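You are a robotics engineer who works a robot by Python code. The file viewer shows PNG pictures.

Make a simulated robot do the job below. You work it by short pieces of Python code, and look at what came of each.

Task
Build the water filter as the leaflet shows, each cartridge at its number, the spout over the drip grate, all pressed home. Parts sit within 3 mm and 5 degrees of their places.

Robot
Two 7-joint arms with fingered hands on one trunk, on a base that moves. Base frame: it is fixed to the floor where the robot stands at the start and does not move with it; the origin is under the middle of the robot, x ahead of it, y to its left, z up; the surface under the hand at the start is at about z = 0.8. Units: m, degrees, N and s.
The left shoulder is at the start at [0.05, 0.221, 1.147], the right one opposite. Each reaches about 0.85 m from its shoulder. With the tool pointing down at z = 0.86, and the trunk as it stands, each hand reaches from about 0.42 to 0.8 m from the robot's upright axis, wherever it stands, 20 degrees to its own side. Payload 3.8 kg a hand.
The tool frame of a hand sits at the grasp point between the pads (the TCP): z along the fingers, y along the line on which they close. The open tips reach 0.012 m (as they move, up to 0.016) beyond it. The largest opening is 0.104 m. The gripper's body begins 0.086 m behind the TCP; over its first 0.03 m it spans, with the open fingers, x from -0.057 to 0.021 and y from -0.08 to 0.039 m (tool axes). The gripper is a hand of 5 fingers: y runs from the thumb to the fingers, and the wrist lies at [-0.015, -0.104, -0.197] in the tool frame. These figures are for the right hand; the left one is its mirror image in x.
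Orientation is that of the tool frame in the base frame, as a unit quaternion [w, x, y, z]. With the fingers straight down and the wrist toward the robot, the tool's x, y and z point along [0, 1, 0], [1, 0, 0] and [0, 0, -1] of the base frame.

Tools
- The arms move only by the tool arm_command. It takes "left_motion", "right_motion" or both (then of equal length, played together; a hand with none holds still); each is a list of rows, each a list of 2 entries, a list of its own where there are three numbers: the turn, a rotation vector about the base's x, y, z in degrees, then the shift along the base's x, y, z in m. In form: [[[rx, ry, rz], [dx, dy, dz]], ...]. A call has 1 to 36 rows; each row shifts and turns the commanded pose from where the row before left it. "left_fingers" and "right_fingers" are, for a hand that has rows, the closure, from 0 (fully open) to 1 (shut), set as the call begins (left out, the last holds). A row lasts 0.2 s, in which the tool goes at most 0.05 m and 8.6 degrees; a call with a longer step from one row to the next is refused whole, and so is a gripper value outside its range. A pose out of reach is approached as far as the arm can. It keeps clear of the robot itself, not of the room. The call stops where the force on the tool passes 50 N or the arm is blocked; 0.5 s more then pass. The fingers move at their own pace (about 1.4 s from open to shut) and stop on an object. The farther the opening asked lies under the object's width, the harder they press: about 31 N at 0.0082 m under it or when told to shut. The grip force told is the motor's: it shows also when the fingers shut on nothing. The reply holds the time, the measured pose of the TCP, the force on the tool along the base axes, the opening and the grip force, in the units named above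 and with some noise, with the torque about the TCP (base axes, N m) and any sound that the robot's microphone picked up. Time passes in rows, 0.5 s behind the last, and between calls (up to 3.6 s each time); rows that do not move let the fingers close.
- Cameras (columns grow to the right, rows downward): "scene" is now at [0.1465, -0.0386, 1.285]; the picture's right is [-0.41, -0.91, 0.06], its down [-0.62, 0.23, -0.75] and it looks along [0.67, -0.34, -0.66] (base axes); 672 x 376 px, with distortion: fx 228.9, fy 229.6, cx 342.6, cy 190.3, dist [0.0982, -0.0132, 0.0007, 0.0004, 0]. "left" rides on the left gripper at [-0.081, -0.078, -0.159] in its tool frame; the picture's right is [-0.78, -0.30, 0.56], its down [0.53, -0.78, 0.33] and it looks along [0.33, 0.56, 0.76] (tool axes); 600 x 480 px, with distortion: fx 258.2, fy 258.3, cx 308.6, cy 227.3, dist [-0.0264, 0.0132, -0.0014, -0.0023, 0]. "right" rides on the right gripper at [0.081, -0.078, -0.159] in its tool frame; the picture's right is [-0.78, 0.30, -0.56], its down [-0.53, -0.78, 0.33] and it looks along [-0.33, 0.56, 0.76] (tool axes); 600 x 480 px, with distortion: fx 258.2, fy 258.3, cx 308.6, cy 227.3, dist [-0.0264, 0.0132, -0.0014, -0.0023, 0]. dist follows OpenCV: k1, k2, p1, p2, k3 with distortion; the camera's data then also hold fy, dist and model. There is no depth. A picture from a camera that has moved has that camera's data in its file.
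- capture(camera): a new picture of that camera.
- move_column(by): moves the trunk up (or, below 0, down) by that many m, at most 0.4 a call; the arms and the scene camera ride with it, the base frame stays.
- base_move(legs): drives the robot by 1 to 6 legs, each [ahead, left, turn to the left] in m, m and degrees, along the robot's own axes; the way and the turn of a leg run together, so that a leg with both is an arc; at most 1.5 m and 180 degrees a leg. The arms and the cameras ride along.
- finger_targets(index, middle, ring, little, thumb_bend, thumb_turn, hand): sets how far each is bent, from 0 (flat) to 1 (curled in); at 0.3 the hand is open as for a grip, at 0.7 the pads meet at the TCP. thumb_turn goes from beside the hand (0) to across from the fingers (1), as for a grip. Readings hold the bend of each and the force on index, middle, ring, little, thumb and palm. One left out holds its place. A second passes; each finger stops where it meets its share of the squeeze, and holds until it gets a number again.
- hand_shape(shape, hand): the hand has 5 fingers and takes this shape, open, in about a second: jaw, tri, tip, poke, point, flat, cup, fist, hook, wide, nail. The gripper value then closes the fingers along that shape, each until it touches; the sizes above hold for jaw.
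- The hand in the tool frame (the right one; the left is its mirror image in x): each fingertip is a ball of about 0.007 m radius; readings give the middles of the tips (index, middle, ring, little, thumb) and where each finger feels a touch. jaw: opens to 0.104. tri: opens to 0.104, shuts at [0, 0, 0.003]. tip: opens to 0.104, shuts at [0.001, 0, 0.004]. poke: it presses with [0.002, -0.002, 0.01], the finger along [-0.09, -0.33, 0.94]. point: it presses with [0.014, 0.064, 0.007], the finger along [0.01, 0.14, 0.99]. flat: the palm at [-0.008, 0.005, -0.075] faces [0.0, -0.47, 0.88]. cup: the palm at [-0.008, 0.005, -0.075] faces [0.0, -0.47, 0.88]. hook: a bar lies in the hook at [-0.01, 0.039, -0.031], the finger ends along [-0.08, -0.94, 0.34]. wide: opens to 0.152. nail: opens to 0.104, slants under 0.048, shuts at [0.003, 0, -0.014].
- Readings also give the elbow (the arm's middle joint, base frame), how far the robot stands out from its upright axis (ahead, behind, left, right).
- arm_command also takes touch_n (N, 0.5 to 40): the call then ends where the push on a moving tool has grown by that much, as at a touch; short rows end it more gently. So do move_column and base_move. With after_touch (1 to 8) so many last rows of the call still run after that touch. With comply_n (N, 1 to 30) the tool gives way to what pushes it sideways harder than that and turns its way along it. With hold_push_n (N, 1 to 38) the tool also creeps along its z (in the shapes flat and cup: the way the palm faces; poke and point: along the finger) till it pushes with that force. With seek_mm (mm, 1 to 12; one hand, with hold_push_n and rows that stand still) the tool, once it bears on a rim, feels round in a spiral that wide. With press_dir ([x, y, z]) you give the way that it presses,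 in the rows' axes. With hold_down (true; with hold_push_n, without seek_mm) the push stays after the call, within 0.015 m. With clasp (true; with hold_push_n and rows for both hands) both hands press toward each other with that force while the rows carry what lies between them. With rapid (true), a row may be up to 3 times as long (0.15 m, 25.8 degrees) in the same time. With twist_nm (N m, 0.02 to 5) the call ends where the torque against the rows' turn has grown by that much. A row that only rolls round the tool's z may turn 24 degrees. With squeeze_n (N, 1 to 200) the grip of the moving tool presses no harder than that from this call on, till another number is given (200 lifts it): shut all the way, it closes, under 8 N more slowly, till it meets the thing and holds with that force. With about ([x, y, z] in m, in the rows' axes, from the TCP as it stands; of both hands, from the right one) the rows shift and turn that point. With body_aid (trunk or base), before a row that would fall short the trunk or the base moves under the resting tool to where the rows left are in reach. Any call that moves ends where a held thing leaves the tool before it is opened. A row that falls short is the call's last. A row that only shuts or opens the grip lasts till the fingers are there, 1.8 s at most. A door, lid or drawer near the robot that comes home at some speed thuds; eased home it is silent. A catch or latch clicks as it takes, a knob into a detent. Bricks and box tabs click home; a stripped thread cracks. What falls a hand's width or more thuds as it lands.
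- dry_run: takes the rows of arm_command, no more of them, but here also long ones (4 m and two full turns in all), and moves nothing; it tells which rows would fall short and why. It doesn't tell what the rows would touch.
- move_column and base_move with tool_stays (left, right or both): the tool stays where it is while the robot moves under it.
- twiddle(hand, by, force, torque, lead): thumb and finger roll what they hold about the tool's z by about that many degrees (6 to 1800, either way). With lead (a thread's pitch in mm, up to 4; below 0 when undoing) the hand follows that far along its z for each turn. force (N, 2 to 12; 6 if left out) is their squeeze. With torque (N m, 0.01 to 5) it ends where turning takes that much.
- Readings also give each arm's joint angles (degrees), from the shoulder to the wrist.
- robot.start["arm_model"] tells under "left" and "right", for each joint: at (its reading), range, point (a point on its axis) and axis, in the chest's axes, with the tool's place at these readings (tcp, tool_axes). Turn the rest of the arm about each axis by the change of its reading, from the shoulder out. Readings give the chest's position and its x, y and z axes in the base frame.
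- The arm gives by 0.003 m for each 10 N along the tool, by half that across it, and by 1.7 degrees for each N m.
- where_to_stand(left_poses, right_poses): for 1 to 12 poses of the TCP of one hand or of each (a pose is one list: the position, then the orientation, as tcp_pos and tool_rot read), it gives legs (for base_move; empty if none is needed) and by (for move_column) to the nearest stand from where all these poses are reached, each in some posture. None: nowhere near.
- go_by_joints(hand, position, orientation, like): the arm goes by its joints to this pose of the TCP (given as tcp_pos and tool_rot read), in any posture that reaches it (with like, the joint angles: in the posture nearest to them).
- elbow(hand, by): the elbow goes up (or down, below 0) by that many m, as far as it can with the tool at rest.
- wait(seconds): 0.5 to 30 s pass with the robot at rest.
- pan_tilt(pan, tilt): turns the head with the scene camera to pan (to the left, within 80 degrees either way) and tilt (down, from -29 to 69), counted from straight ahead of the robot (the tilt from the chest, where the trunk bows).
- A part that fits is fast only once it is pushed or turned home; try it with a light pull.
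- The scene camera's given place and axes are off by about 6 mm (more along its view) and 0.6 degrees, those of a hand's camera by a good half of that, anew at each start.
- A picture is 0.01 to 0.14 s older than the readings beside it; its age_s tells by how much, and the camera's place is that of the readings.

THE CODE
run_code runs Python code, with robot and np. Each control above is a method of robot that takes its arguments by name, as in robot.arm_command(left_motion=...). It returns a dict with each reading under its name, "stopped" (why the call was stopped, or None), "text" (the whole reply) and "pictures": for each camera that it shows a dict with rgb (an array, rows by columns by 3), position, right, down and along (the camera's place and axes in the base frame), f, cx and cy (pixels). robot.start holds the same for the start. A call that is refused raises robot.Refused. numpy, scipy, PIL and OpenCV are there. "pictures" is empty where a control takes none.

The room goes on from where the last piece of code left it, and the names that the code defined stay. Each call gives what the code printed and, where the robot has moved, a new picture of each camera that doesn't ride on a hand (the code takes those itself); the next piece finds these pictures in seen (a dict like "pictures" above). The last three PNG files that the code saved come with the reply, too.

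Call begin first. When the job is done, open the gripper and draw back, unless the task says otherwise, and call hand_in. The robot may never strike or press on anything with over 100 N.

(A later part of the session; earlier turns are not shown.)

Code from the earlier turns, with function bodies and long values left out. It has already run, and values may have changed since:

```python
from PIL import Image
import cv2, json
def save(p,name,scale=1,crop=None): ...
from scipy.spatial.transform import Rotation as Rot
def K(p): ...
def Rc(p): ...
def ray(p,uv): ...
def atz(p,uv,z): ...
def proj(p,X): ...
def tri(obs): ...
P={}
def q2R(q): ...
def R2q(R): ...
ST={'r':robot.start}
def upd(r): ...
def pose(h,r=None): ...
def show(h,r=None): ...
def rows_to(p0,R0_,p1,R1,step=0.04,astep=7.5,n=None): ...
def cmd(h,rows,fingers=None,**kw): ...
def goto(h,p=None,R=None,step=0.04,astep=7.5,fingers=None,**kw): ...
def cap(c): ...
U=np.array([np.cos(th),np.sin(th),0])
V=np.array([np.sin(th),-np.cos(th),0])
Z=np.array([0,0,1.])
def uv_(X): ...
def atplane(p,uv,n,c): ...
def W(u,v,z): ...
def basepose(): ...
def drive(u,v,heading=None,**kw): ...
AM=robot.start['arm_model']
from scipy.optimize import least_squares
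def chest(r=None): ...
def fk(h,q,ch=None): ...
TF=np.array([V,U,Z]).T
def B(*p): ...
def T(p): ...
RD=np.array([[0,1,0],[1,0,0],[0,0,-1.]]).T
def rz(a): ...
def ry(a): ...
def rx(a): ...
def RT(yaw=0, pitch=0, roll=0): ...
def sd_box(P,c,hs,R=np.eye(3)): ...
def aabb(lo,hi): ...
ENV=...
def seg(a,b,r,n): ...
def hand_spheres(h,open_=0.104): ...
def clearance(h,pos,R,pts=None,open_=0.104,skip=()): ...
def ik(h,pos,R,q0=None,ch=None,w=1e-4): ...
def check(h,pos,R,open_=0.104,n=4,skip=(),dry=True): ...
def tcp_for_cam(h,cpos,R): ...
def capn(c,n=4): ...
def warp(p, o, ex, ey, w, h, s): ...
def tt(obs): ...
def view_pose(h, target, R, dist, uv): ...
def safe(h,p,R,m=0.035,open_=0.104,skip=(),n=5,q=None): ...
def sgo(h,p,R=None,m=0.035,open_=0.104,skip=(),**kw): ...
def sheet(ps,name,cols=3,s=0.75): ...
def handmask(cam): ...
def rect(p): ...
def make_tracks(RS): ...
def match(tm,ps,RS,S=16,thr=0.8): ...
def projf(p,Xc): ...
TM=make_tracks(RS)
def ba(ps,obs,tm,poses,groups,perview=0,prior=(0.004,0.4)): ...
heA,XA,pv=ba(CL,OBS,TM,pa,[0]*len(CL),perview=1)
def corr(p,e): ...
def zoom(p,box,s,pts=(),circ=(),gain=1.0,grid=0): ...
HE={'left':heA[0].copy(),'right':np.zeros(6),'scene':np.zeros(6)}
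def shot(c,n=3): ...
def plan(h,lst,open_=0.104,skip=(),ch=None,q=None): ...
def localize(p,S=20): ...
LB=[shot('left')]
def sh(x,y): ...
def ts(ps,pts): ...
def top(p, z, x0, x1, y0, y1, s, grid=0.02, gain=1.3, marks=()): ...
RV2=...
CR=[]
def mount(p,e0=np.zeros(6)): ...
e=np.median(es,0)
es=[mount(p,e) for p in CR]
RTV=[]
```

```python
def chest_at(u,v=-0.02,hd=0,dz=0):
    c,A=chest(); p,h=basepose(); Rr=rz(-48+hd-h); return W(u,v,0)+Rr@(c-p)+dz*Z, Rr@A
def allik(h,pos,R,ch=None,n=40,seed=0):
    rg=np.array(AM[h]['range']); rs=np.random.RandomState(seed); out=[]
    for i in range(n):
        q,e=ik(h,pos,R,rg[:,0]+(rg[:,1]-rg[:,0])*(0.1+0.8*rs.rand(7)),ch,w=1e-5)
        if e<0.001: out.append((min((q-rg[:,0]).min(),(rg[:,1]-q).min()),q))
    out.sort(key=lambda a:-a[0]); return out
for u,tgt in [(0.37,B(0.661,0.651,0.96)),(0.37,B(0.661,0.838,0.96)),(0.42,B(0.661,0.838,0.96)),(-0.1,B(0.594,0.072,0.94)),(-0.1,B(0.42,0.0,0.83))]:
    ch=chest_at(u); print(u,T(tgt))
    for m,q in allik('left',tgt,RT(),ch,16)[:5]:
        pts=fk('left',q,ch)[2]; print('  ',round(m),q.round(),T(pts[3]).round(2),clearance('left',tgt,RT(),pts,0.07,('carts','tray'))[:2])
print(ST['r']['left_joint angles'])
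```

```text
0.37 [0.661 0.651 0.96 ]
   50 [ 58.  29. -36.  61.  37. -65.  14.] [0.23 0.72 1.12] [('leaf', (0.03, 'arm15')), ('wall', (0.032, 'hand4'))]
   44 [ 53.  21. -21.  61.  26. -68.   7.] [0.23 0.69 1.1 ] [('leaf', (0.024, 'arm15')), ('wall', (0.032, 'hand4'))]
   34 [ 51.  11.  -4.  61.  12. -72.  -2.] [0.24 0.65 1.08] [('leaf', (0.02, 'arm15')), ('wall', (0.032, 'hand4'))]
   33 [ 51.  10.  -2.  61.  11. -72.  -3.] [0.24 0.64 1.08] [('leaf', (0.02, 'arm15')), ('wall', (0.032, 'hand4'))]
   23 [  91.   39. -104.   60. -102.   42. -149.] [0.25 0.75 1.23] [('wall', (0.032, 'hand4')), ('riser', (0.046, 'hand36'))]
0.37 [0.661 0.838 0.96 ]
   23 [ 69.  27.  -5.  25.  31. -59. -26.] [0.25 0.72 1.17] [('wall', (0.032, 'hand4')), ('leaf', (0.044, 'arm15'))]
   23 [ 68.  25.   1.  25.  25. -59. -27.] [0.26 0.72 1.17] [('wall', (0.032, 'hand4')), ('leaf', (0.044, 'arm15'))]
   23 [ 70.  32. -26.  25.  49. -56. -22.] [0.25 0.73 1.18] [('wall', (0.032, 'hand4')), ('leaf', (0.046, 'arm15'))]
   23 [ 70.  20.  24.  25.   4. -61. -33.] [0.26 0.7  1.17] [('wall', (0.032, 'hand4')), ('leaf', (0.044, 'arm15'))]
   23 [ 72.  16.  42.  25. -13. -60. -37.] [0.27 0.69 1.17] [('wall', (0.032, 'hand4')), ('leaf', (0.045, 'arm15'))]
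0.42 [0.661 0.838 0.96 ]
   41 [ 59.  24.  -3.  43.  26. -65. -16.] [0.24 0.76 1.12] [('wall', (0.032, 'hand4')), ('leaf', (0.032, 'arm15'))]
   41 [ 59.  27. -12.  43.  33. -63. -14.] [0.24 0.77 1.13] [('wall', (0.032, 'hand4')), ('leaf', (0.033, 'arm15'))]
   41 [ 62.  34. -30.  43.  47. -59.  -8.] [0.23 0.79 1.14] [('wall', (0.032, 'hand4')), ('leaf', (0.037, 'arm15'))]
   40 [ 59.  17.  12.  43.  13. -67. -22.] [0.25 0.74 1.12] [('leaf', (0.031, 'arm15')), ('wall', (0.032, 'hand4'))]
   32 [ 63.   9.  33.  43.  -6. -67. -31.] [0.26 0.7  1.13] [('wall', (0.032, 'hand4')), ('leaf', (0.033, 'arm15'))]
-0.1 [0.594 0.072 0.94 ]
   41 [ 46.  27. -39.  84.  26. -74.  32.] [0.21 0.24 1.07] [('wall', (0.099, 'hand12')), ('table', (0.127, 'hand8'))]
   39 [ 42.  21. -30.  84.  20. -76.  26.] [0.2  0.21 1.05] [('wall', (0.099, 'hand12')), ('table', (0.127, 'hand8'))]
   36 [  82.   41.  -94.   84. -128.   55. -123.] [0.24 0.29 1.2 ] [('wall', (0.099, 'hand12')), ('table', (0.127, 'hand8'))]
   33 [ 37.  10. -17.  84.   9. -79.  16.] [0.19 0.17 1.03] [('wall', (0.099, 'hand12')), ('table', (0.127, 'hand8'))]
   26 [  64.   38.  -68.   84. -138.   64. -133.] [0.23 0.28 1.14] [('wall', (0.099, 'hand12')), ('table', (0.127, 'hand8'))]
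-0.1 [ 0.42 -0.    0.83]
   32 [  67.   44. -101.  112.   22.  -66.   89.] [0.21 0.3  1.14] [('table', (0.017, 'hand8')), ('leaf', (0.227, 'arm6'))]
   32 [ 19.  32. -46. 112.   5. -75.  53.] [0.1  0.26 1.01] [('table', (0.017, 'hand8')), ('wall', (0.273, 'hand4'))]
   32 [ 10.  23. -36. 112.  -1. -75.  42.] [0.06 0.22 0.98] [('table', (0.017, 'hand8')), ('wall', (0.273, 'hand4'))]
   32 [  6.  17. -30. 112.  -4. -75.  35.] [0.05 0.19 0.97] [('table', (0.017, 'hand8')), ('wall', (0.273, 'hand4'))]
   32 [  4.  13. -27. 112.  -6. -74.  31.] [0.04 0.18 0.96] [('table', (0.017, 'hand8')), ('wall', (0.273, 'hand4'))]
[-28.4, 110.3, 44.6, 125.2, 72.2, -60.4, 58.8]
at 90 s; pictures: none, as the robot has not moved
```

```python
sgo('right',B(0.45,-0.05,1.12),RT(10,20))
sgo('left',B(0.46,0.60,1.19),RT(0,15))
drive(0.0,-0.25)
for h,tgt,R in [('left',B(0.27,0.24,1.15),RT(0,10)),('right',B(0.25,-0.25,1.12),RT(20,20))]:
    print(h,ST['r'][h+'_joint angles'])
    for m,q in allik(h,tgt,R,None,16)[:6]:
        pts=fk(h,q)[2]; print('  ',round(m),q.round(),T(pts[3]).round(2))
```

```text
goto err [ 0.0011 -0.003   0.0009] 0.2
base at [ 0.0051 -0.2562  0.    ] -48.9
left [-27.3, 111.3, 45.5, 128.7, 66.8, -59.8, 65.1]
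   26 [  83.   68.  -66.  118. -122.   74. -129.] [-0.09  0.48  1.24]
   23 [  49.   49.  -24.  118. -137.   92. -143.] [-0.06  0.44  1.13]
   23 [ 49.  49. -24. 118.  43. -92.  37.] [-0.06  0.44  1.13]
   22 [ 48.  48. -22. 118.  42. -93.  36.] [-0.06  0.43  1.13]
   19 [ 45.  43. -18. 118.  38. -96.  32.] [-0.05  0.41  1.11]
   14 [  42.   33.  -11.  118.   30. -101.   24.] [-0.05  0.38  1.08]
right [14.2, 125.7, -30.8, 115.8, -25.5, 6.7, 140.7]
   21 [ 36.  75. -25. 123.  64. -51.  24.] [-0.17 -0.5   1.19]
   21 [ 27.  67. -13. 123.  61. -58.  19.] [-0.16 -0.48  1.15]
   21 [ 23.  55.  -4. 123.  57. -67.  13.] [-0.15 -0.46  1.1 ]
   21 [-14. 116.  11. 123.  66. -20.  48.] [-0.17 -0.48  1.37]
   20 [  63.   82.  -55.  123. -114.   44. -152.] [-0.17 -0.5   1.23]
   20 [ -11.  127.    3.  123. -127.   10. -111.] [-0.17 -0.45  1.42]
at 96 s; pictures: scene
```

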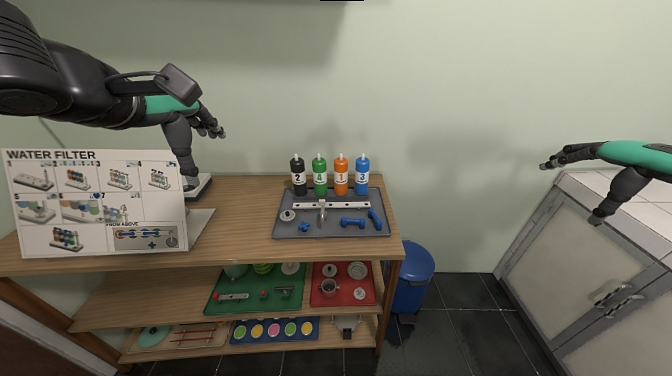

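```python
def gbj(h,p,R,like):
    r=upd(robot.go_by_joints(hand=h,position=[float(x) for x in p],orientation=R2q(R),like=[float(x) for x in like]))
    print(h,T(pose(h)[0]),ST['r'][h+'_joint angles'],T(ST['r'][h+'_elbow']).round(3)); return r
gbj('left',B(0.30,0.24,1.15),RT(0,10),[65,50,-45,112,45,-82,45])
gbj('right',B(0.27,-0.25,1.12),RT(20,20),[30,60,-15,120,57,-63,16])
print(ST['r']['stands out'])
```

```text
left [0.3005 0.2399 1.1497] [62.0, 55.0, -40.3, 111.6, 48.6, -83.1, 41.2] [-0.053  0.45   1.178]
right [ 0.2688 -0.2497  1.1202] [32.0, 62.6, -16.1, 118.8, 60.2, -59.6, 16.6] [-0.141 -0.473  1.14 ]
[0.623, 0.361, 0.53, 0.556]
at 102 s; pictures: scene
```

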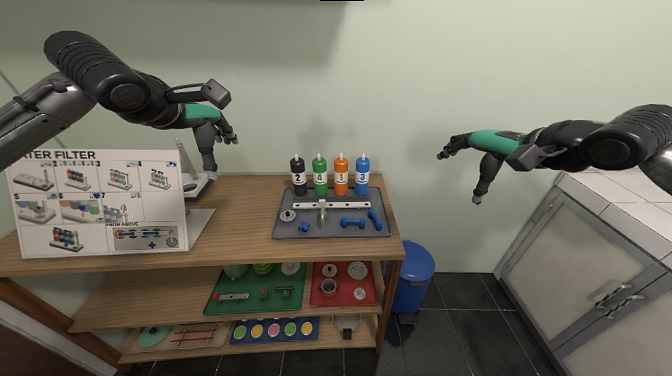

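```python
sgo('left',B(0.30,0.16,1.12),RT(0,0))
sgo('right',B(0.40,-0.05,1.17),RT(65,50))
ims=[];
def hold(h,n=4,fingers=None,**kw): return cmd(h,[[[0,0,0],[0,0,0]]]*n,fingers,**kw)
for shp,cl in [('jaw',0.0),('jaw',0.48),('tri',0.48),('tip',0.8),('nail',0.8),('poke',None)]:
    upd(robot.hand_shape(shape=shp,hand='left'))
    if cl is not None: hold('left',1,cl)
    r=ST['r']; print(shp,cl,r['left_gripper_width'],r['left_bend'],r['left_fingertips'])
    p=shot('right',1); ims.append(p)
sheet(ims,'a.png',3,0.8)
upd(robot.hand_shape(shape='jaw',hand='left'))
```

```text
jaw 0.0 0.1038 [0.3, 0.3, 0.3, 0.3, 0.3, 0.97] [[-0.0053, 0.0576, 0.0035], [0.0116, 0.0592, 0.0036], [0.0287, 0.0601, 0.0003], [0.0427, 0.057, -0.019], [-0.0005, -0.0591, 0.0023]]
jaw 0.48 0.0531 [0.49, 0.5, 0.49, 0.49, 0.5, 1.0] [[-0.0056, 0.0338, 0.0047], [0.0105, 0.0339, 0.0039], [0.0266, 0.0349, -0.0003], [0.0418, 0.0361, -0.0123], [-0.0002, -0.0343, 0.0034]]
tri 0.48 0.053 [0.49, 0.5, 0.95, 0.96, 0.5, 1.0] [[-0.0086, 0.0338, 0.0039], [0.0088, 0.0351, 0.0046], [0.0247, -0.0067, -0.0549], [0.0347, -0.0085, -0.062], [0.0001, -0.0352, 0.0024]]
tip 0.8 0.0191 [0.62, 0.93, 0.95, 0.96, 0.62, 1.0] [[-0.0005, 0.0164, 0.0046], [0.0093, -0.0036, -0.0478], [0.0247, -0.0067, -0.0549], [0.037, -0.0079, -0.0628], [-0.0003, -0.018, 0.0035]]
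nail 0.8 0.0205 [0.72, 0.93, 0.95, 0.96, 0.5, 1.0] [[-0.0029, 0.0172, -0.014], [0.0093, -0.0036, -0.0478], [0.0245, -0.0073, -0.0566], [0.0362, -0.0082, -0.0622], [-0.003, -0.0176, -0.0151]]
poke None 0.0 [0.68, 0.9, 0.92, 0.92, 1.0, 0.92] [[-0.002, 0.0053, 0.0039], [0.0095, -0.0027, -0.042], [0.0252, -0.0065, -0.0497], [0.037, -0.0092, -0.0549], [-0.0117, -0.0001, -0.0381]]
at 121 s; pictures: scene, a.png
```

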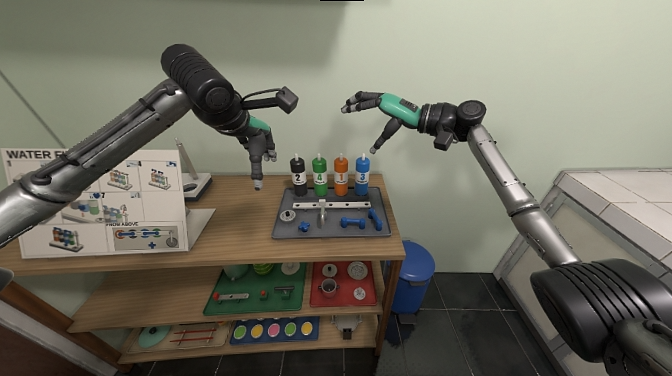

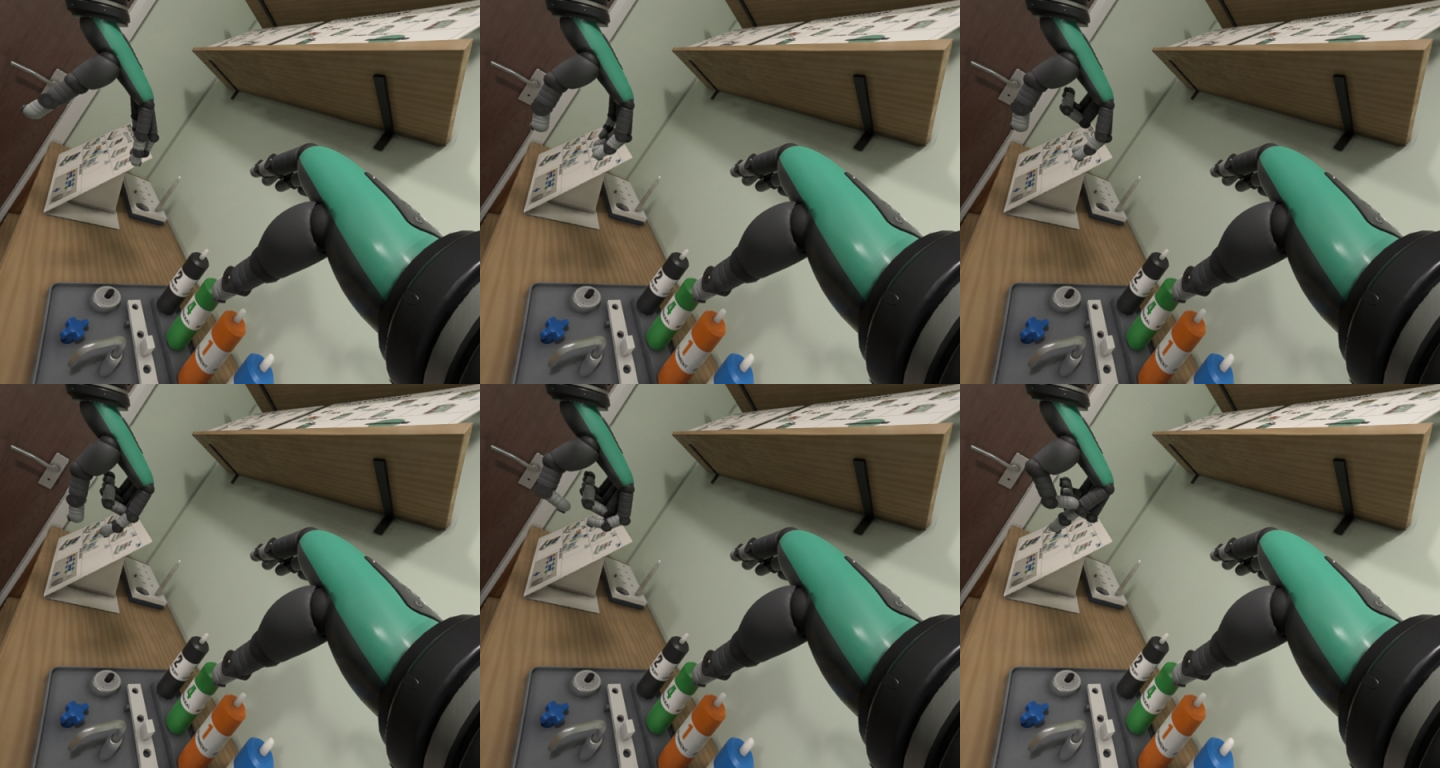

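```python
def side(p,t,R,x=0.,s=0.0004,y0=-0.1,y1=0.08,z0=-0.15,z1=0.03,gain=1.6):
    im=warp(p,t+R@np.array([x,y0,z0]),R[:,1],R[:,2],int((y1-y0)/s),int((z1-z0)/s),s)
    im=np.clip(255*(im/255.)**(1/gain),0,255).astype(np.uint8)
    for y in np.arange(np.ceil(y0/0.02)*0.02,y1,0.02):
        c=int((y-y0)/s); cv2.line(im,(c,0),(c,im.shape[0]),(255,255,0) if abs(y)<1e-6 else (150,150,60),1); cv2.putText(im,'%d'%round(y*1e3),(c+2,12),0,0.4,(255,255,0),1)
    for z in np.arange(np.ceil(z0/0.02)*0.02,z1,0.02):
        c=int((z-z0)/s); cv2.line(im,(0,c),(im.shape[1],c),(255,255,0) if abs(z)<1e-6 else (150,150,60),1); cv2.putText(im,'%d'%round(z*1e3),(2,c-2),0,0.4,(255,255,0),1)
    return im
t,R=pose('left')
sheet([side(p,t,R) for p in ims],'a.png',3,1)
p=ims[0]
print('shelf corner',tt([(p,(471/0.8,40/0.8)),(P[(-45,0)],(388,228))]))
print('brk tip',tt([(p,(382/0.8,149/0.8)),(P[(-10,0)],(1209-672,252))]),'brk front',T(atplane(p,(381/0.8,75/0.8),U,0.05)))
```

```text
shelf corner (array([ 0.5279, -0.0591,  1.4923]), [[-7.4, 2.3], [2.4, -1.0]])
brk tip (array([0.7625, 0.0465, 1.4289]), [[-5.4, 0.5], [4.7, -1.6]]) brk front [0.5878 0.05   1.4883]
at 121 s; pictures: a.png
```

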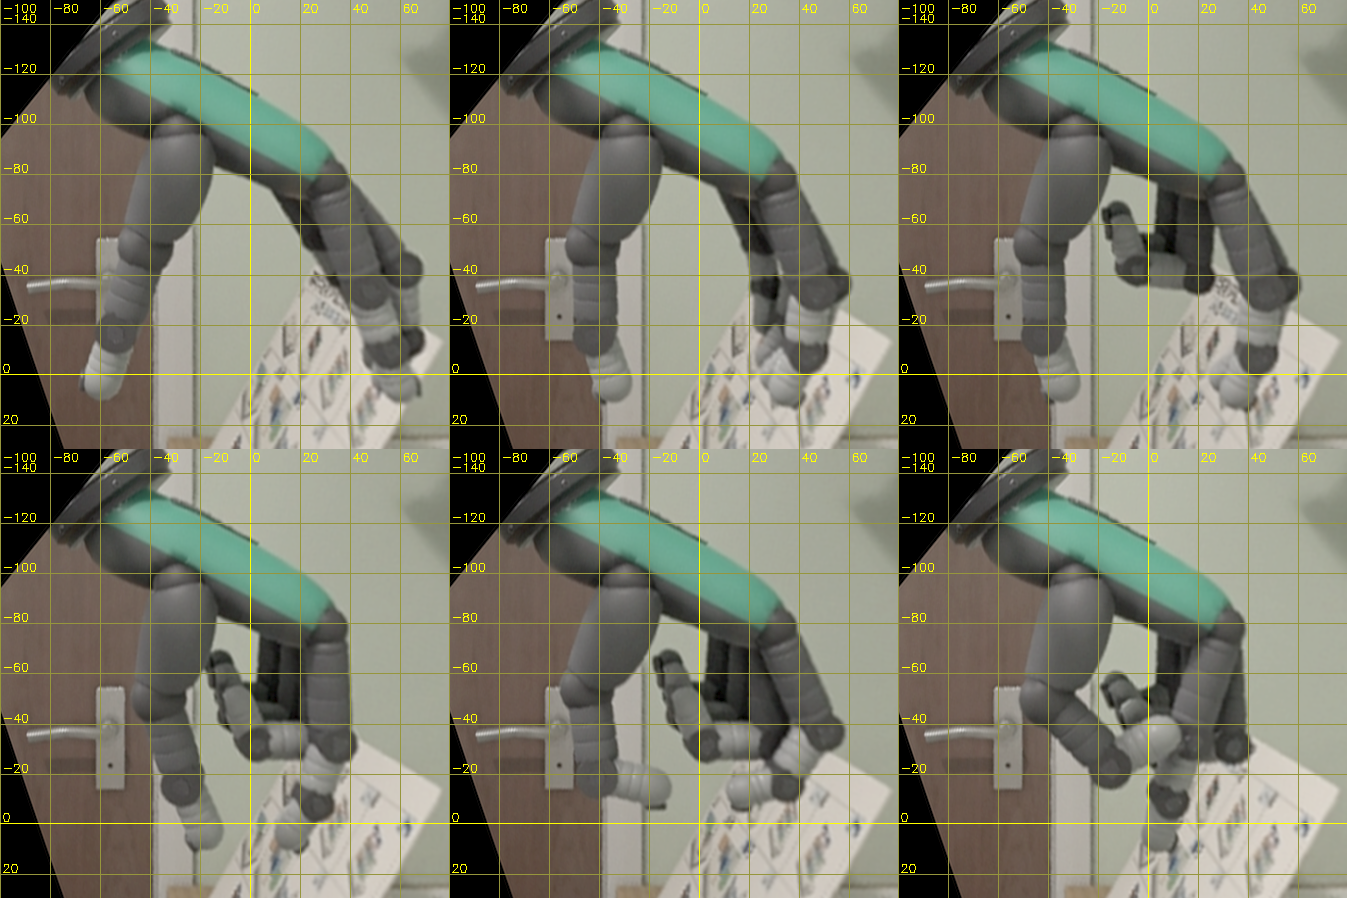

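```python
from scipy.ndimage import map_coordinates, gaussian_filter
def pj(p,X): return projf(p,(np.atleast_2d(X)-p['position'])@p.setdefault('_R',Rc(p)))
def perp(a):
    a=a/np.linalg.norm(a); e=np.cross(a,U); 
    if np.linalg.norm(e)<0.1: e=np.cross(a,V)
    e/=np.linalg.norm(e); return e,np.cross(a,e)
def circ3(c,a,r,n=32,cam=None,part='all',span=80):
    a=a/np.linalg.norm(a); e1,e2=perp(a); t=np.linspace(0,2*np.pi,n,endpoint=False)
    if part!='all':
        d=cam['position']-c; d=d-a*(d@a); e1=d/np.linalg.norm(d)*(1 if part=='near' else -1); e2=np.cross(a,e1); t=np.radians(np.linspace(-span,span,n))
    return c+r*(np.cos(t)[:,None]*e1+np.sin(t)[:,None]*e2), -np.sin(t)[:,None]*e1+np.cos(t)[:,None]*e2
def line3(a,b,n=20):
    t=np.linspace(0,1,n)[:,None]; return a+(b-a)*t, np.tile((b-a)/np.linalg.norm(b-a),(n,1))
def sil3(c,a,r,h0,h1,cam,n=20,sides=(1,-1)):
    a=a/np.linalg.norm(a); d=cam['position']-c; d=d-a*(d@a); D=np.linalg.norm(d); e1=d/D; e2=np.cross(a,e1); cs=r/D; sn=np.sqrt(1-cs*cs)
    return [line3(c+r*(cs*e1+s*sn*e2)+a*h0,c+r*(cs*e1+s*sn*e2)+a*h1,n) for s in sides]
def efit(ps,model,x0,prior,rngs=(5,3,2,1.5),usemask=False,gmin=4,verbose=True):
    x0=np.array(x0,float); x=x0.copy(); prior=np.array(prior,float)
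    def cur(x,j):
        L=model(x,ps[j],j); return np.vstack([a for a,_ in L]),np.vstack([b for _,b in L])
    fl=[gaussian_filter(p['rgb'].astype(float),(0.5,0.5,0)) for p in ps]
    for rg in rngs:
        M=[]
        for j,p in enumerate(ps):
            X,Tg=cur(x,j); uv=pj(p,X); tg=pj(p,X+1e-4*Tg)-uv; tg/=np.linalg.norm(tg,axis=1)[:,None]+1e-12; nr=np.c_[-tg[:,1],tg[:,0]]
            s=np.arange(-rg-0.5,rg+0.51,0.25); prof=0
            for o in (-0.8,0,0.8):
                S=uv[:,None]+s[None,:,None]*nr[:,None]+o*tg[:,None]
                prof=prof+np.stack([map_coordinates(fl[j][...,c],[S[...,1],S[...,0]],order=1,mode='nearest') for c in range(3)],-1)/3
            g=np.linalg.norm(prof[:,4:]-prof[:,:-4],axis=2); sc=s[2:-2]; i=(g*np.exp(-0.5*(sc/(1.2*rg))**2)).argmax(1)
            off=np.zeros(len(uv)); ok=np.zeros(len(uv),bool)
            for k_,ii in enumerate(i):
                a,b=max(0,ii-5),min(len(sc),ii+6); w=np.maximum(g[k_,a:b]-0.6*g[k_,ii],0); off[k_]=(w*sc[a:b]).sum()/(w.sum()+1e-9); ok[k_]=g[k_,ii]>gmin and 0<ii<len(sc)-1
            H,Wd=p['rgb'].shape[:2]; ok&=(uv[:,0]>3)&(uv[:,0]<Wd-4)&(uv[:,1]>3)&(uv[:,1]<H-4)
            if usemask:
                m=p.get('mask',None); m=handmask(p['cam']) if m is None else m
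                ok&=m[np.clip(uv[:,1].astype(int),0,H-1),np.clip(uv[:,0].astype(int),0,Wd-1)]>0
            M.append((uv+off[:,None]*nr,nr,ok))
        def f(x):
            return np.concatenate([(((pj(ps[j],cur(x,j)[0])-e)*nr).sum(1)[ok])/0.4 for j,(e,nr,ok) in enumerate(M)])
        def g_(z):
            r=f(x0+z*prior); c=max(1,rg/1.5); return np.r_[np.sign(r)*c*np.sqrt(np.log1p((r/c)**2)),z]
        s_=least_squares(g_,(x-x0)/prior,max_nfev=20,diff_step=None); x=x0+s_.x*prior
    r=f(x)*0.4; sd=np.sqrt(np.diag(np.linalg.inv(s_.jac.T@s_.jac)))*prior
    if verbose: print('n',len(r),'med px',np.median(np.abs(r)).round(2),'x',x.round(4),'sd',sd.round(4))
    return x,M
def overlay(ps,model,x,M=None,s=None,size=640,pad=12,gain=1.3,cols=2,name='a.png'):
    out=[]
    for j,p in enumerate(ps):
        uv=pj(p,np.vstack([a for a,_ in model(x,p,j)])); lo=np.maximum(uv.min(0)-pad,0); hi=np.minimum(uv.max(0)+pad,p['rgb'].shape[1::-1]); c=(lo+hi)/2; L=max((hi-lo).max(),20); x0,y0=(c-L/2).astype(int); L=int(L); sc=size/L
        im=zoom(p,(x0,y0,x0+L,y0+L),sc,gain=gain); im=cv2.copyMakeBorder(im,0,2,0,2,0)[:size,:size].copy()
        for k_,q in enumerate(uv):
            if np.abs(q).max()<3000: cv2.circle(im,(int((q[0]-x0)*sc*16),int((q[1]-y0)*sc*16)),20,(255,0,0) if M is None or M[j][2][k_] else (255,255,0),-1,cv2.LINE_AA,4)
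        out.append(im)
    if name: sheet(out,name,min(cols,len(out)),1)
    return out
# base model: x=[v,u of socket1, z, yaw, pitch spacing, r hole, well du, well dv, well r, back, front, left, right] + per-view shifts
def BF(x): 
    Rb=TF@rz(x[3]); o=B(x[0],x[1],x[2]); return (lambda a,b,c=0: o+Rb@np.array([a,b,c]))
def base_model(x,p,j):
    F0=BF(x); dj=TF@x[13+3*j:16+3*j] if len(x)>13 else 0; F=lambda a,b,c=0:F0(a,b,c)+dj
    L=[circ3(F(0,-i*x[4]),Z,x[5],20) for i in range(4)]+[circ3(F(x[7],x[6]),Z,x[8],40)]
    L+=[line3(F(x[9],x[11]),F(x[9],-0.2)),line3(F(x[10],x[11]),F(x[10],x[12])),line3(F(x[9],x[11]),F(x[10],x[11])),line3(F(x[9],x[12]),F(x[10],x[12]))]
    return L
x0=[0.6603,0.838,0.843,0.6,0.0625,0.0068,-0.2615,-0.058,0.027,0.041,-0.096,0.037,-0.297]+[0]*12
XBASE,M=efit(LB,base_model,x0,[.003,.003,.003,1,.001,.001,.003,.003,.002,.003,.003,.003,.003]+[0.0002]*12,rngs=(3,2,2,1.5,1.5),usemask=True)
overlay(LB,base_model,XBASE,M);
```

```text
n 656 med px 0.11 x [ 0.66    0.8382  0.8445  0.6653  0.0621  0.0065 -0.2602 -0.0581  0.0277  0.041  -0.096   0.0358 -0.2954  0.0005  0.0002  0.0002  0.0008  0.0003
 -0.     -0.0002  0.0001 -0.     -0.0011 -0.0006 -0.0002] sd [0.0002 0.0003 0.0005 0.0337 0.0001 0.     0.0003 0.0001 0.0001 0.0001 0.0002 0.0002 0.0004 0.0001 0.0001 0.0002 0.0001 0.0002 0.0002 0.0001 0.0002
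 0.0002 0.0001 0.0001 0.0002]
at 121 s; pictures: a.png
```

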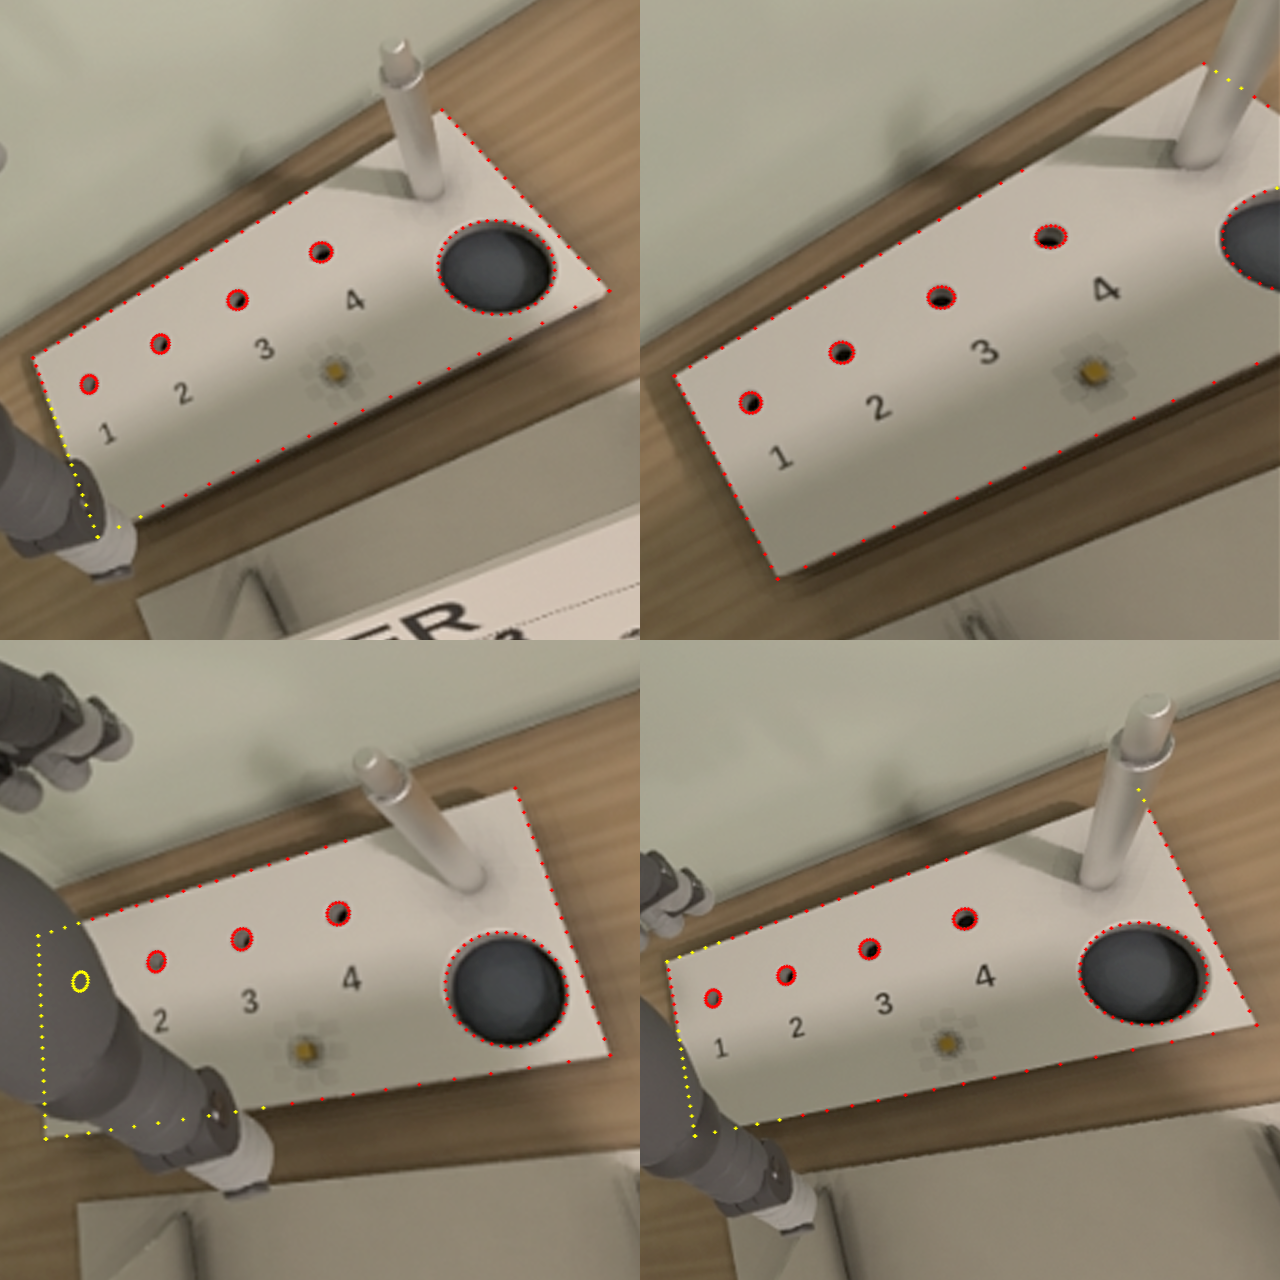

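```python
def cart_all(x,p,j):
    r,zb,zt,rs,zs=x[8:13]; L=[]
    for i in range(4):
        c=B(x[2*i],x[2*i+1],0)
        L+=sil3(c,Z,r,zb+0.01,zt-0.005,p,14)+sil3(c,Z,rs,zs-0.02,zs-0.005,p,5)+[circ3(c+Z*zb,Z,r,10,p,'near',60),circ3(c+Z*zt,Z,r,10,p,'far',80)]
    return L
x0=[0.5915,0.1518,0.5945,0.0723,0.596,-0.007,0.5965,-0.0874,0.026,0.826,0.96,0.006,0.997]
XC,M=efit(RTV[1:],cart_all,x0,[.003]*8+[.002,.005,.005,.001,.001],rngs=(5,4,3,2,1.5),usemask=True)
overlay(RTV[1:],cart_all,XC,M,size=720);
```

```text
n 595 med px 0.4 x [ 0.5939  0.1523  0.5951  0.0723  0.5961 -0.0077  0.5974 -0.0876  0.0257  0.827   0.9663  0.0058  0.997 ] sd [0.0002 0.0001 0.0002 0.0001 0.0002 0.0001 0.0002 0.0001 0.     0.0002 0.0002 0.0001 0.001 ]
at 121 s; pictures: a.png
```

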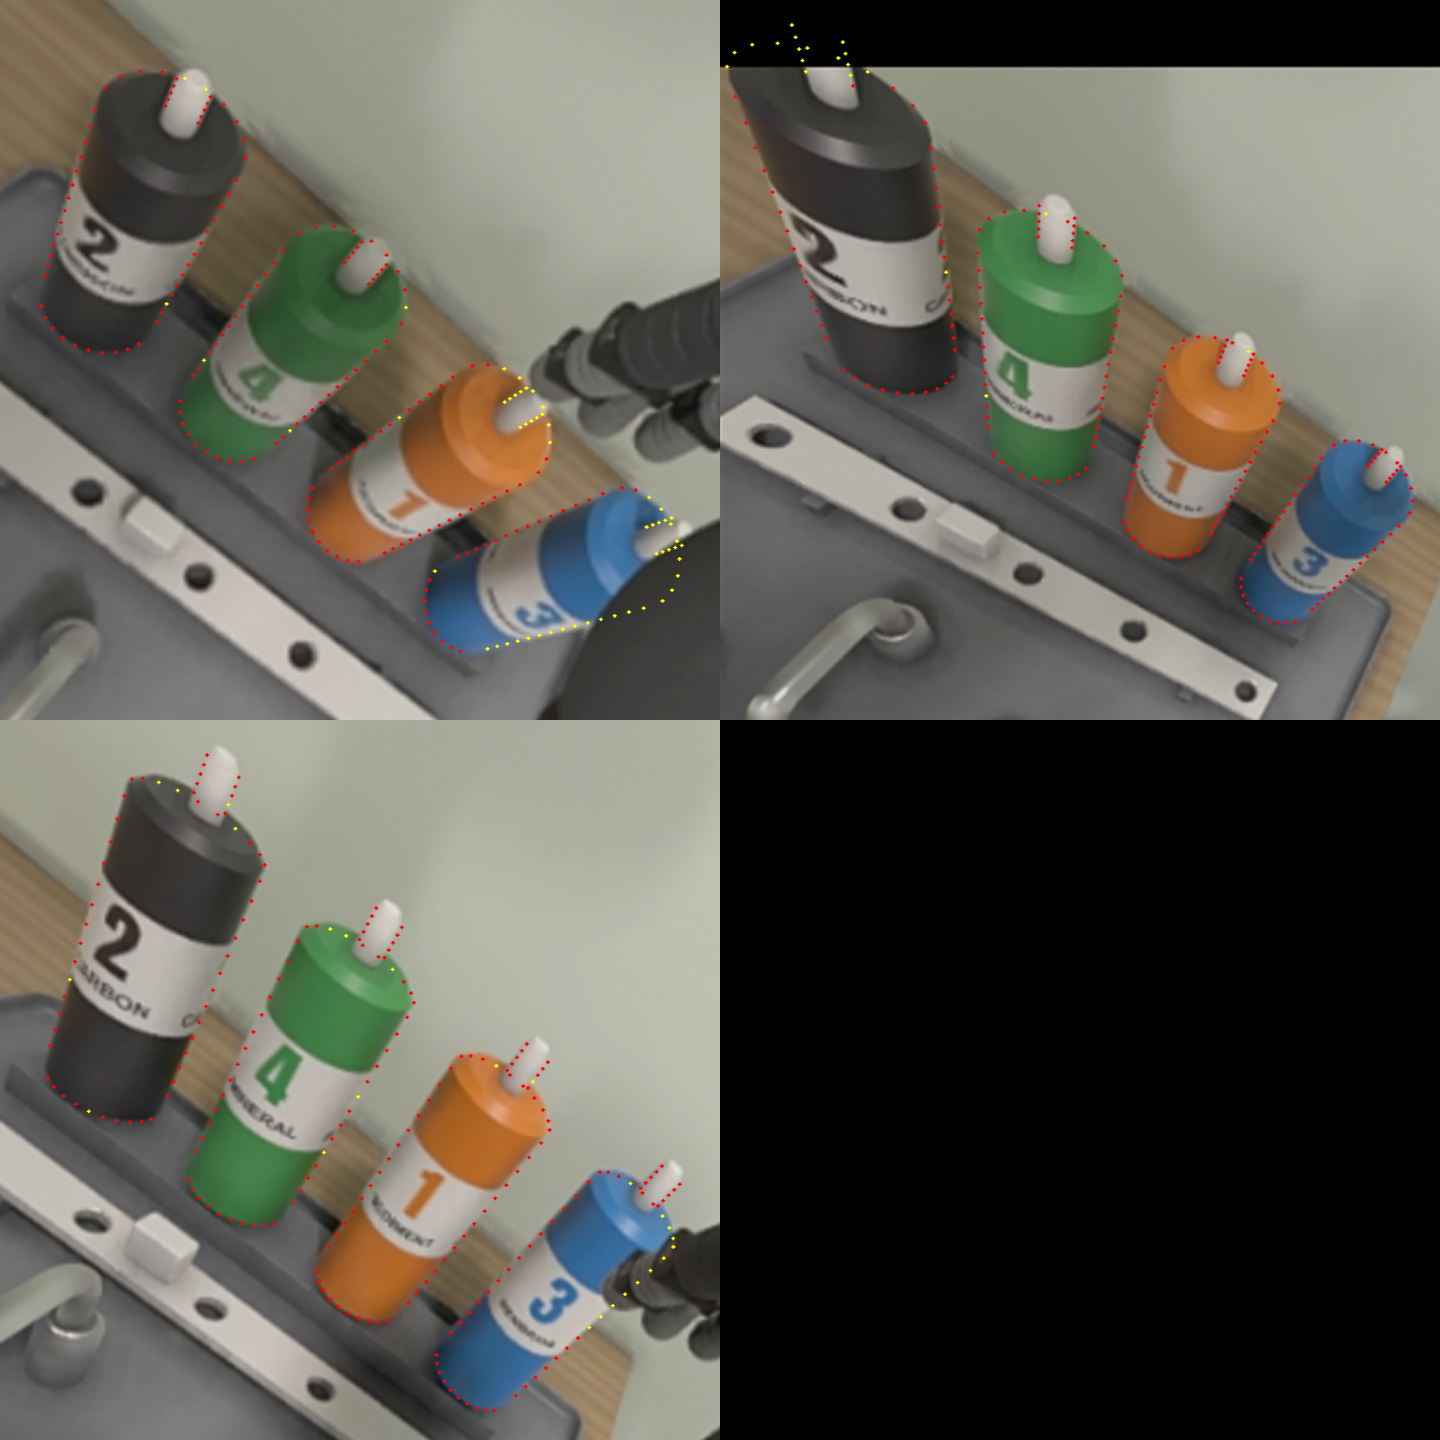

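```python
del ENV['carts']; del ENV['tray']
CP={'black':XC[0:2],'green':XC[2:4],'orange':XC[4:6],'blue':XC[6:8]}
for k_,c in CP.items(): ENV[k_]=aabb([c[0]-0.024,c[1]-0.024,0.8],[c[0]+0.024,c[1]+0.024,0.985])
ENV['wall']=aabb([0.757,-2,0],[1,2,3]); ENV['shelf']=aabb([0.525,-0.07,1.47],[0.76,0.97,2])
ENV['brk1']=aabb([0.73,0.035,1.42],[0.76,0.065,1.5]);ENV['brk2']=aabb([0.73,0.78,1.42],[0.76,0.82,1.5])
def rel(a,l,z):
    p,h=basepose(); t=T(p); return B(t[0]+a,t[1]+l,z)
def park_right(): return sgo('right',rel(0.53,-0.12,1.11),RT(55,25))
park_right()
upd(robot.hand_shape(shape='tri',hand='left')); hold('left',1,0.25); show('left')
drive(-0.12,-0.03,-48)
g=CP['green']
sgo('left',B(g[0],g[1],1.05),RT(),open_=0.08)
print(ST['r']['left_joint angles'],T(ST['r']['left_elbow']),ST['r']['right_joint angles'],T(ST['r']['right_elbow']))
upd(robot.wait(seconds=0.5))
a=shot('left');b=shot('right')
def cart1(x,p,j):
    c=B(x[0],x[1],0); r,zb,zt,rs,zs=XC[8:13]
    return sil3(c,Z,r,zb+0.01,zt-0.005,p,20)+sil3(c,Z,rs,zs-0.02,zs-0.005,p,6)+[circ3(c+Z*zb,Z,r,14,p,'near',60),circ3(c+Z*zt,Z,r,14,p,'far',80)]
x,M=efit([a],cart1,g,[.003,.003]); x2,M2=efit([b],cart1,g,[.003,.003])
sheet([a,b],'b.png',2,1.1)
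overlay([a,b],cart1,x,None,size=500,pad=40);
```

```text
left t 124.6 pos [0.3195, -0.1149, 1.119] rot [0.0, 0.934, 0.358, 0.003] F [0.7, 0.2, 0.3] M [-0.02, 0.04, 0.01] w 0.0763 gf 0.0 ff [0.1, 0.0, 0.0, 0.1, 0.0, 0.0]
base at [-0.119  -0.0273  0.    ] -48.4
[64.9, 37.3, -49.9, 86.9, 43.2, -79.4, 35.9] [0.2264 0.262  1.1542] [43.5, 44.9, -27.3, 106.5, 82.2, -59.3, -20.5] [ 0.158  -0.5391  1.1033]
n 79 med px 0.2 x [0.5937 0.0732] sd [0.0001 0.0001]
n 76 med px 0.3 x [0.5945 0.0732] sd [0.0002 0.0004]
at 130 s; pictures: scene, b.png, a.png
```

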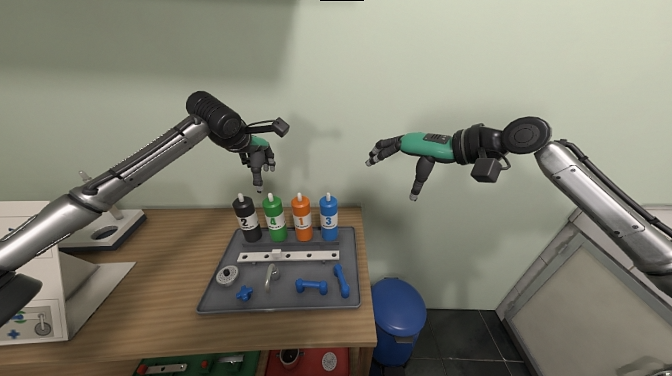

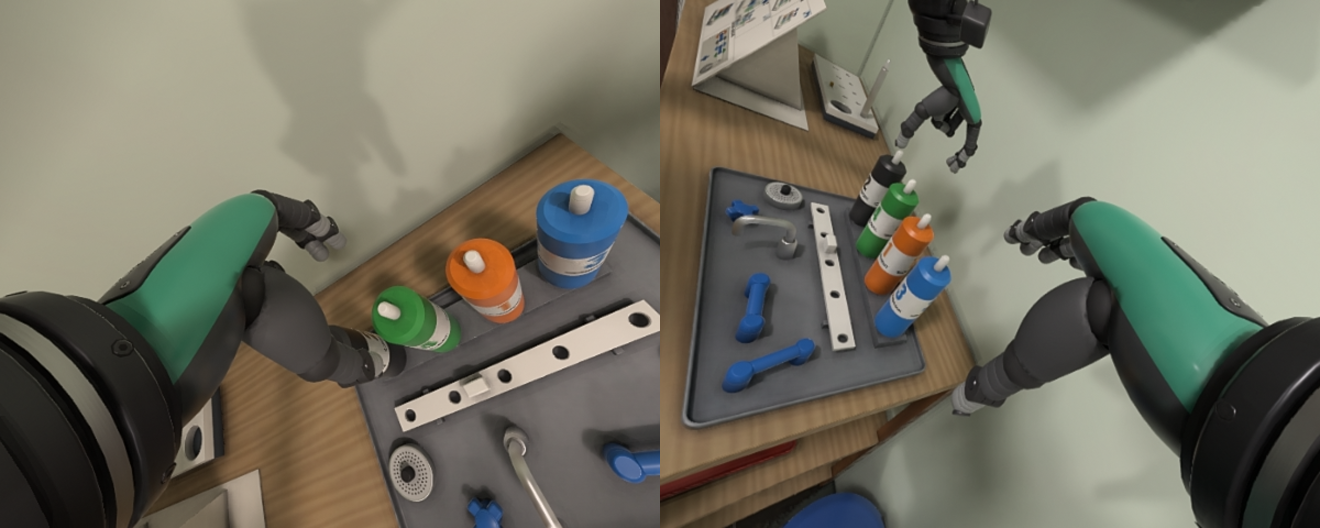

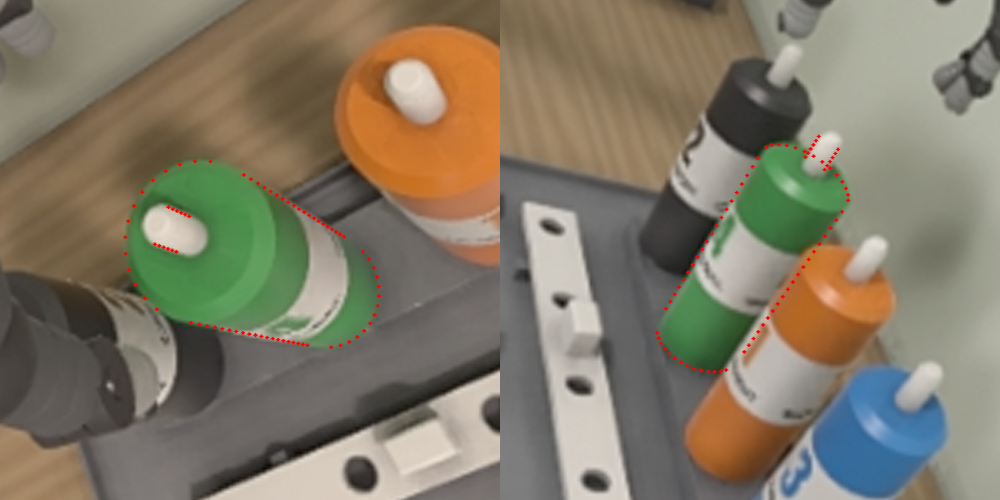

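```python
def fine(h,p,R=None,n=2,tol=0.0004):
    if R is None: R=pose(h)[1]
    for i in range(n):
        p0,R0_=pose(h)
        if np.linalg.norm(p-p0)<tol and np.degrees(Rot.from_matrix(R@R0_.T).magnitude())<0.25: break
        r=cmd(h,rows_to(p0,R0_,p,R,0.02,4)+[[[0,0,0],[0,0,0]]])
def st(h='left'):
    r=ST['r']; p,R=pose(h)
    print('t',r['time_s'],'T',T(p).round(4),'rot',Rot.from_matrix(TF.T@R@RD.T).as_rotvec(degrees=True).round(1),'F',T(r[h+'_contact_force']).round(1),'M',T(r[h+'_moment']).round(2),'w',r[h+'_gripper_width'],'gf',r[h+'_finger_force'],r[h+'_finger forces'])
    ex=[l for l in r['text'].split('\n') if not any(l.startswith(k) for k in ('left_','right_','time_s','trunk','robot x','stands','chest','head'))]
    if ex: print('   ',ex)
fine('left',B(0.594,0.073,1.0),RT()); st()
goto('left',B(0.594,0.073,0.950),RT(),step=0.01,touch_n=4); st()
fine('left',B(0.594,0.073,0.950),RT()); st()
hold('left',1,1.0,squeeze_n=25); st(); print(ST['r']['left_fingertips'])
a=shot('left');b=shot('right'); sheet([a,b],'b.png',2,1.1)
```

```text
t 131.2 T [0.5931 0.0731 1.0006] rot [-0.1 -0.1 -0.2] F [ 0.1 -0.1 -0.3] M [0.01 0.03 0.01] w 0.0768 gf 0.0 [0.0, 0.1, 0.1, 0.0, 0.0, 0.1]
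    ["left joints allow a turn about the tool's z of: [90.0, -100.0]"]
t 133.7 T [0.5936 0.0724 0.9479] rot [-0.1 -0.1 -0.2] F [ 0.4 -0.3 -0.5] M [ 0.    0.   -0.01] w 0.0768 gf 0.0 [0.0, 0.1, 0.1, 0.1, 0.0, 0.1]
    ["left joints allow a turn about the tool's z of: [80.0, -90.0]"]
t 135.1 T [0.5938 0.0714 0.9513] rot [ 0.1 -0.3  0.6] F [ 0.8  0.1 -0.1] M [0.01 0.03 0.01] w 0.0768 gf 0.1 [0.0, 0.1, 0.1, 0.1, 0.0, 0.0]
    ["left joints allow a turn about the tool's z of: [90.0, -100.0]"]
t 137.2 T [0.5939 0.0718 0.9512] rot [ 0.1 -0.3  0.6] F [-0.  -0.6  0. ] M [ 0.01  0.03 -0.02] w 0.0409 gf 24.6 [11.7, 11.5, 0.0, 0.0, 22.8, 0.0]
    ["left joints allow a turn about the tool's z of: [90.0, -100.0]"]
[[-0.0093, 0.0283, 0.0042], [0.0102, 0.0288, 0.004], [0.0251, -0.0069, -0.0609], [0.0359, -0.008, -0.0667], [0.0003, -0.0295, 0.0036]]
at 137 s; pictures: scene, b.png
```

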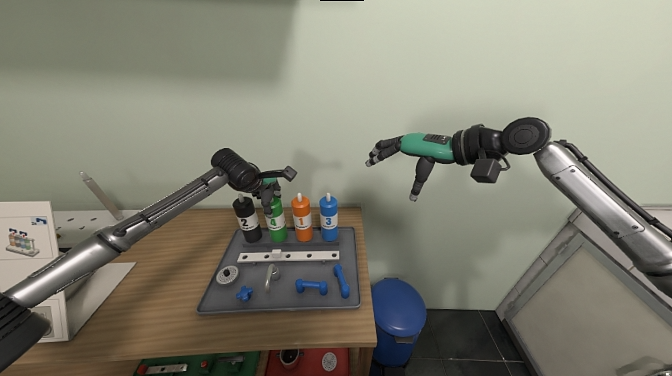

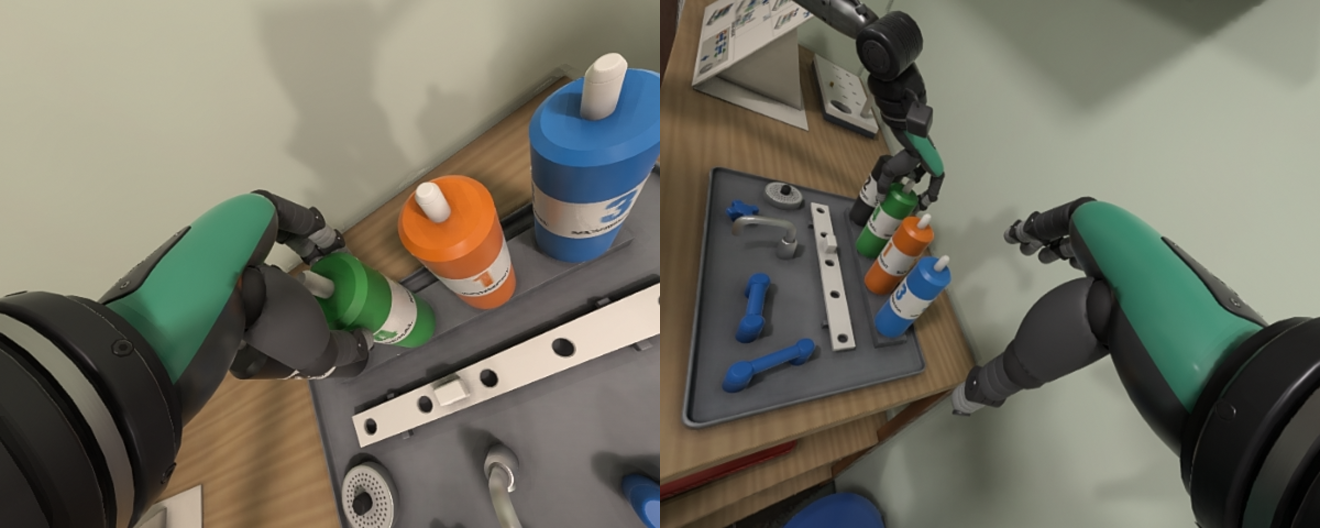

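```python
def mv(h,d,n,**kw): return cmd(h,[[[0,0,0],(B(d)/n).tolist()]]*n,**kw)
mv('left',[0,0,0.03],6,touch_n=15); st()
mv('left',[0,0,0.07],4); st()
upd(robot.wait(seconds=0.5)); st(); print(ST['r']['left_fingertips'])
a=shot('left');b=shot('right'); sheet([a,b],'b.png',2,1.1)
Image.fromarray(zoom(b,(170,80,290,220),6,gain=1.3,grid=10)).save('a.png')
```

```text
t 138.8 T [0.5927 0.0709 0.9809] rot [ 0.1 -0.3  0.6] F [-0.4 -0.2 -3.2] M [0.04 0.02 0.01] w 0.0402 gf 24.7 [11.9, 11.4, 0.0, 0.1, 23.0, 0.0]
    ["left joints allow a turn about the tool's z of: [90.0, -100.0]"]
t 140.0 T [0.5945 0.0721 1.0505] rot [ 0.1 -0.3  0.6] F [ 0.5 -0.3 -2.4] M [ 0.03 -0.01  0.01] w 0.0402 gf 24.7 [11.9, 11.4, 0.0, 0.0, 23.1, 0.0]
    ["left joints allow a turn about the tool's z of: [90.0, -100.0]"]
t 140.5 T [0.5948 0.0722 1.0501] rot [ 0.1 -0.1  0.6] F [-0.4 -0.  -2.2] M [0.03 0.01 0.01] w 0.0402 gf 25.0 [11.8, 11.4, 0.0, 0.0, 23.1, 0.0]
[[-0.0093, 0.0283, 0.0042], [0.0086, 0.0274, 0.0041], [0.0253, -0.0036, -0.0647], [0.037, -0.0055, -0.0709], [0.0003, -0.0295, 0.0036]]
at 141 s; pictures: scene, b.png, a.png
```

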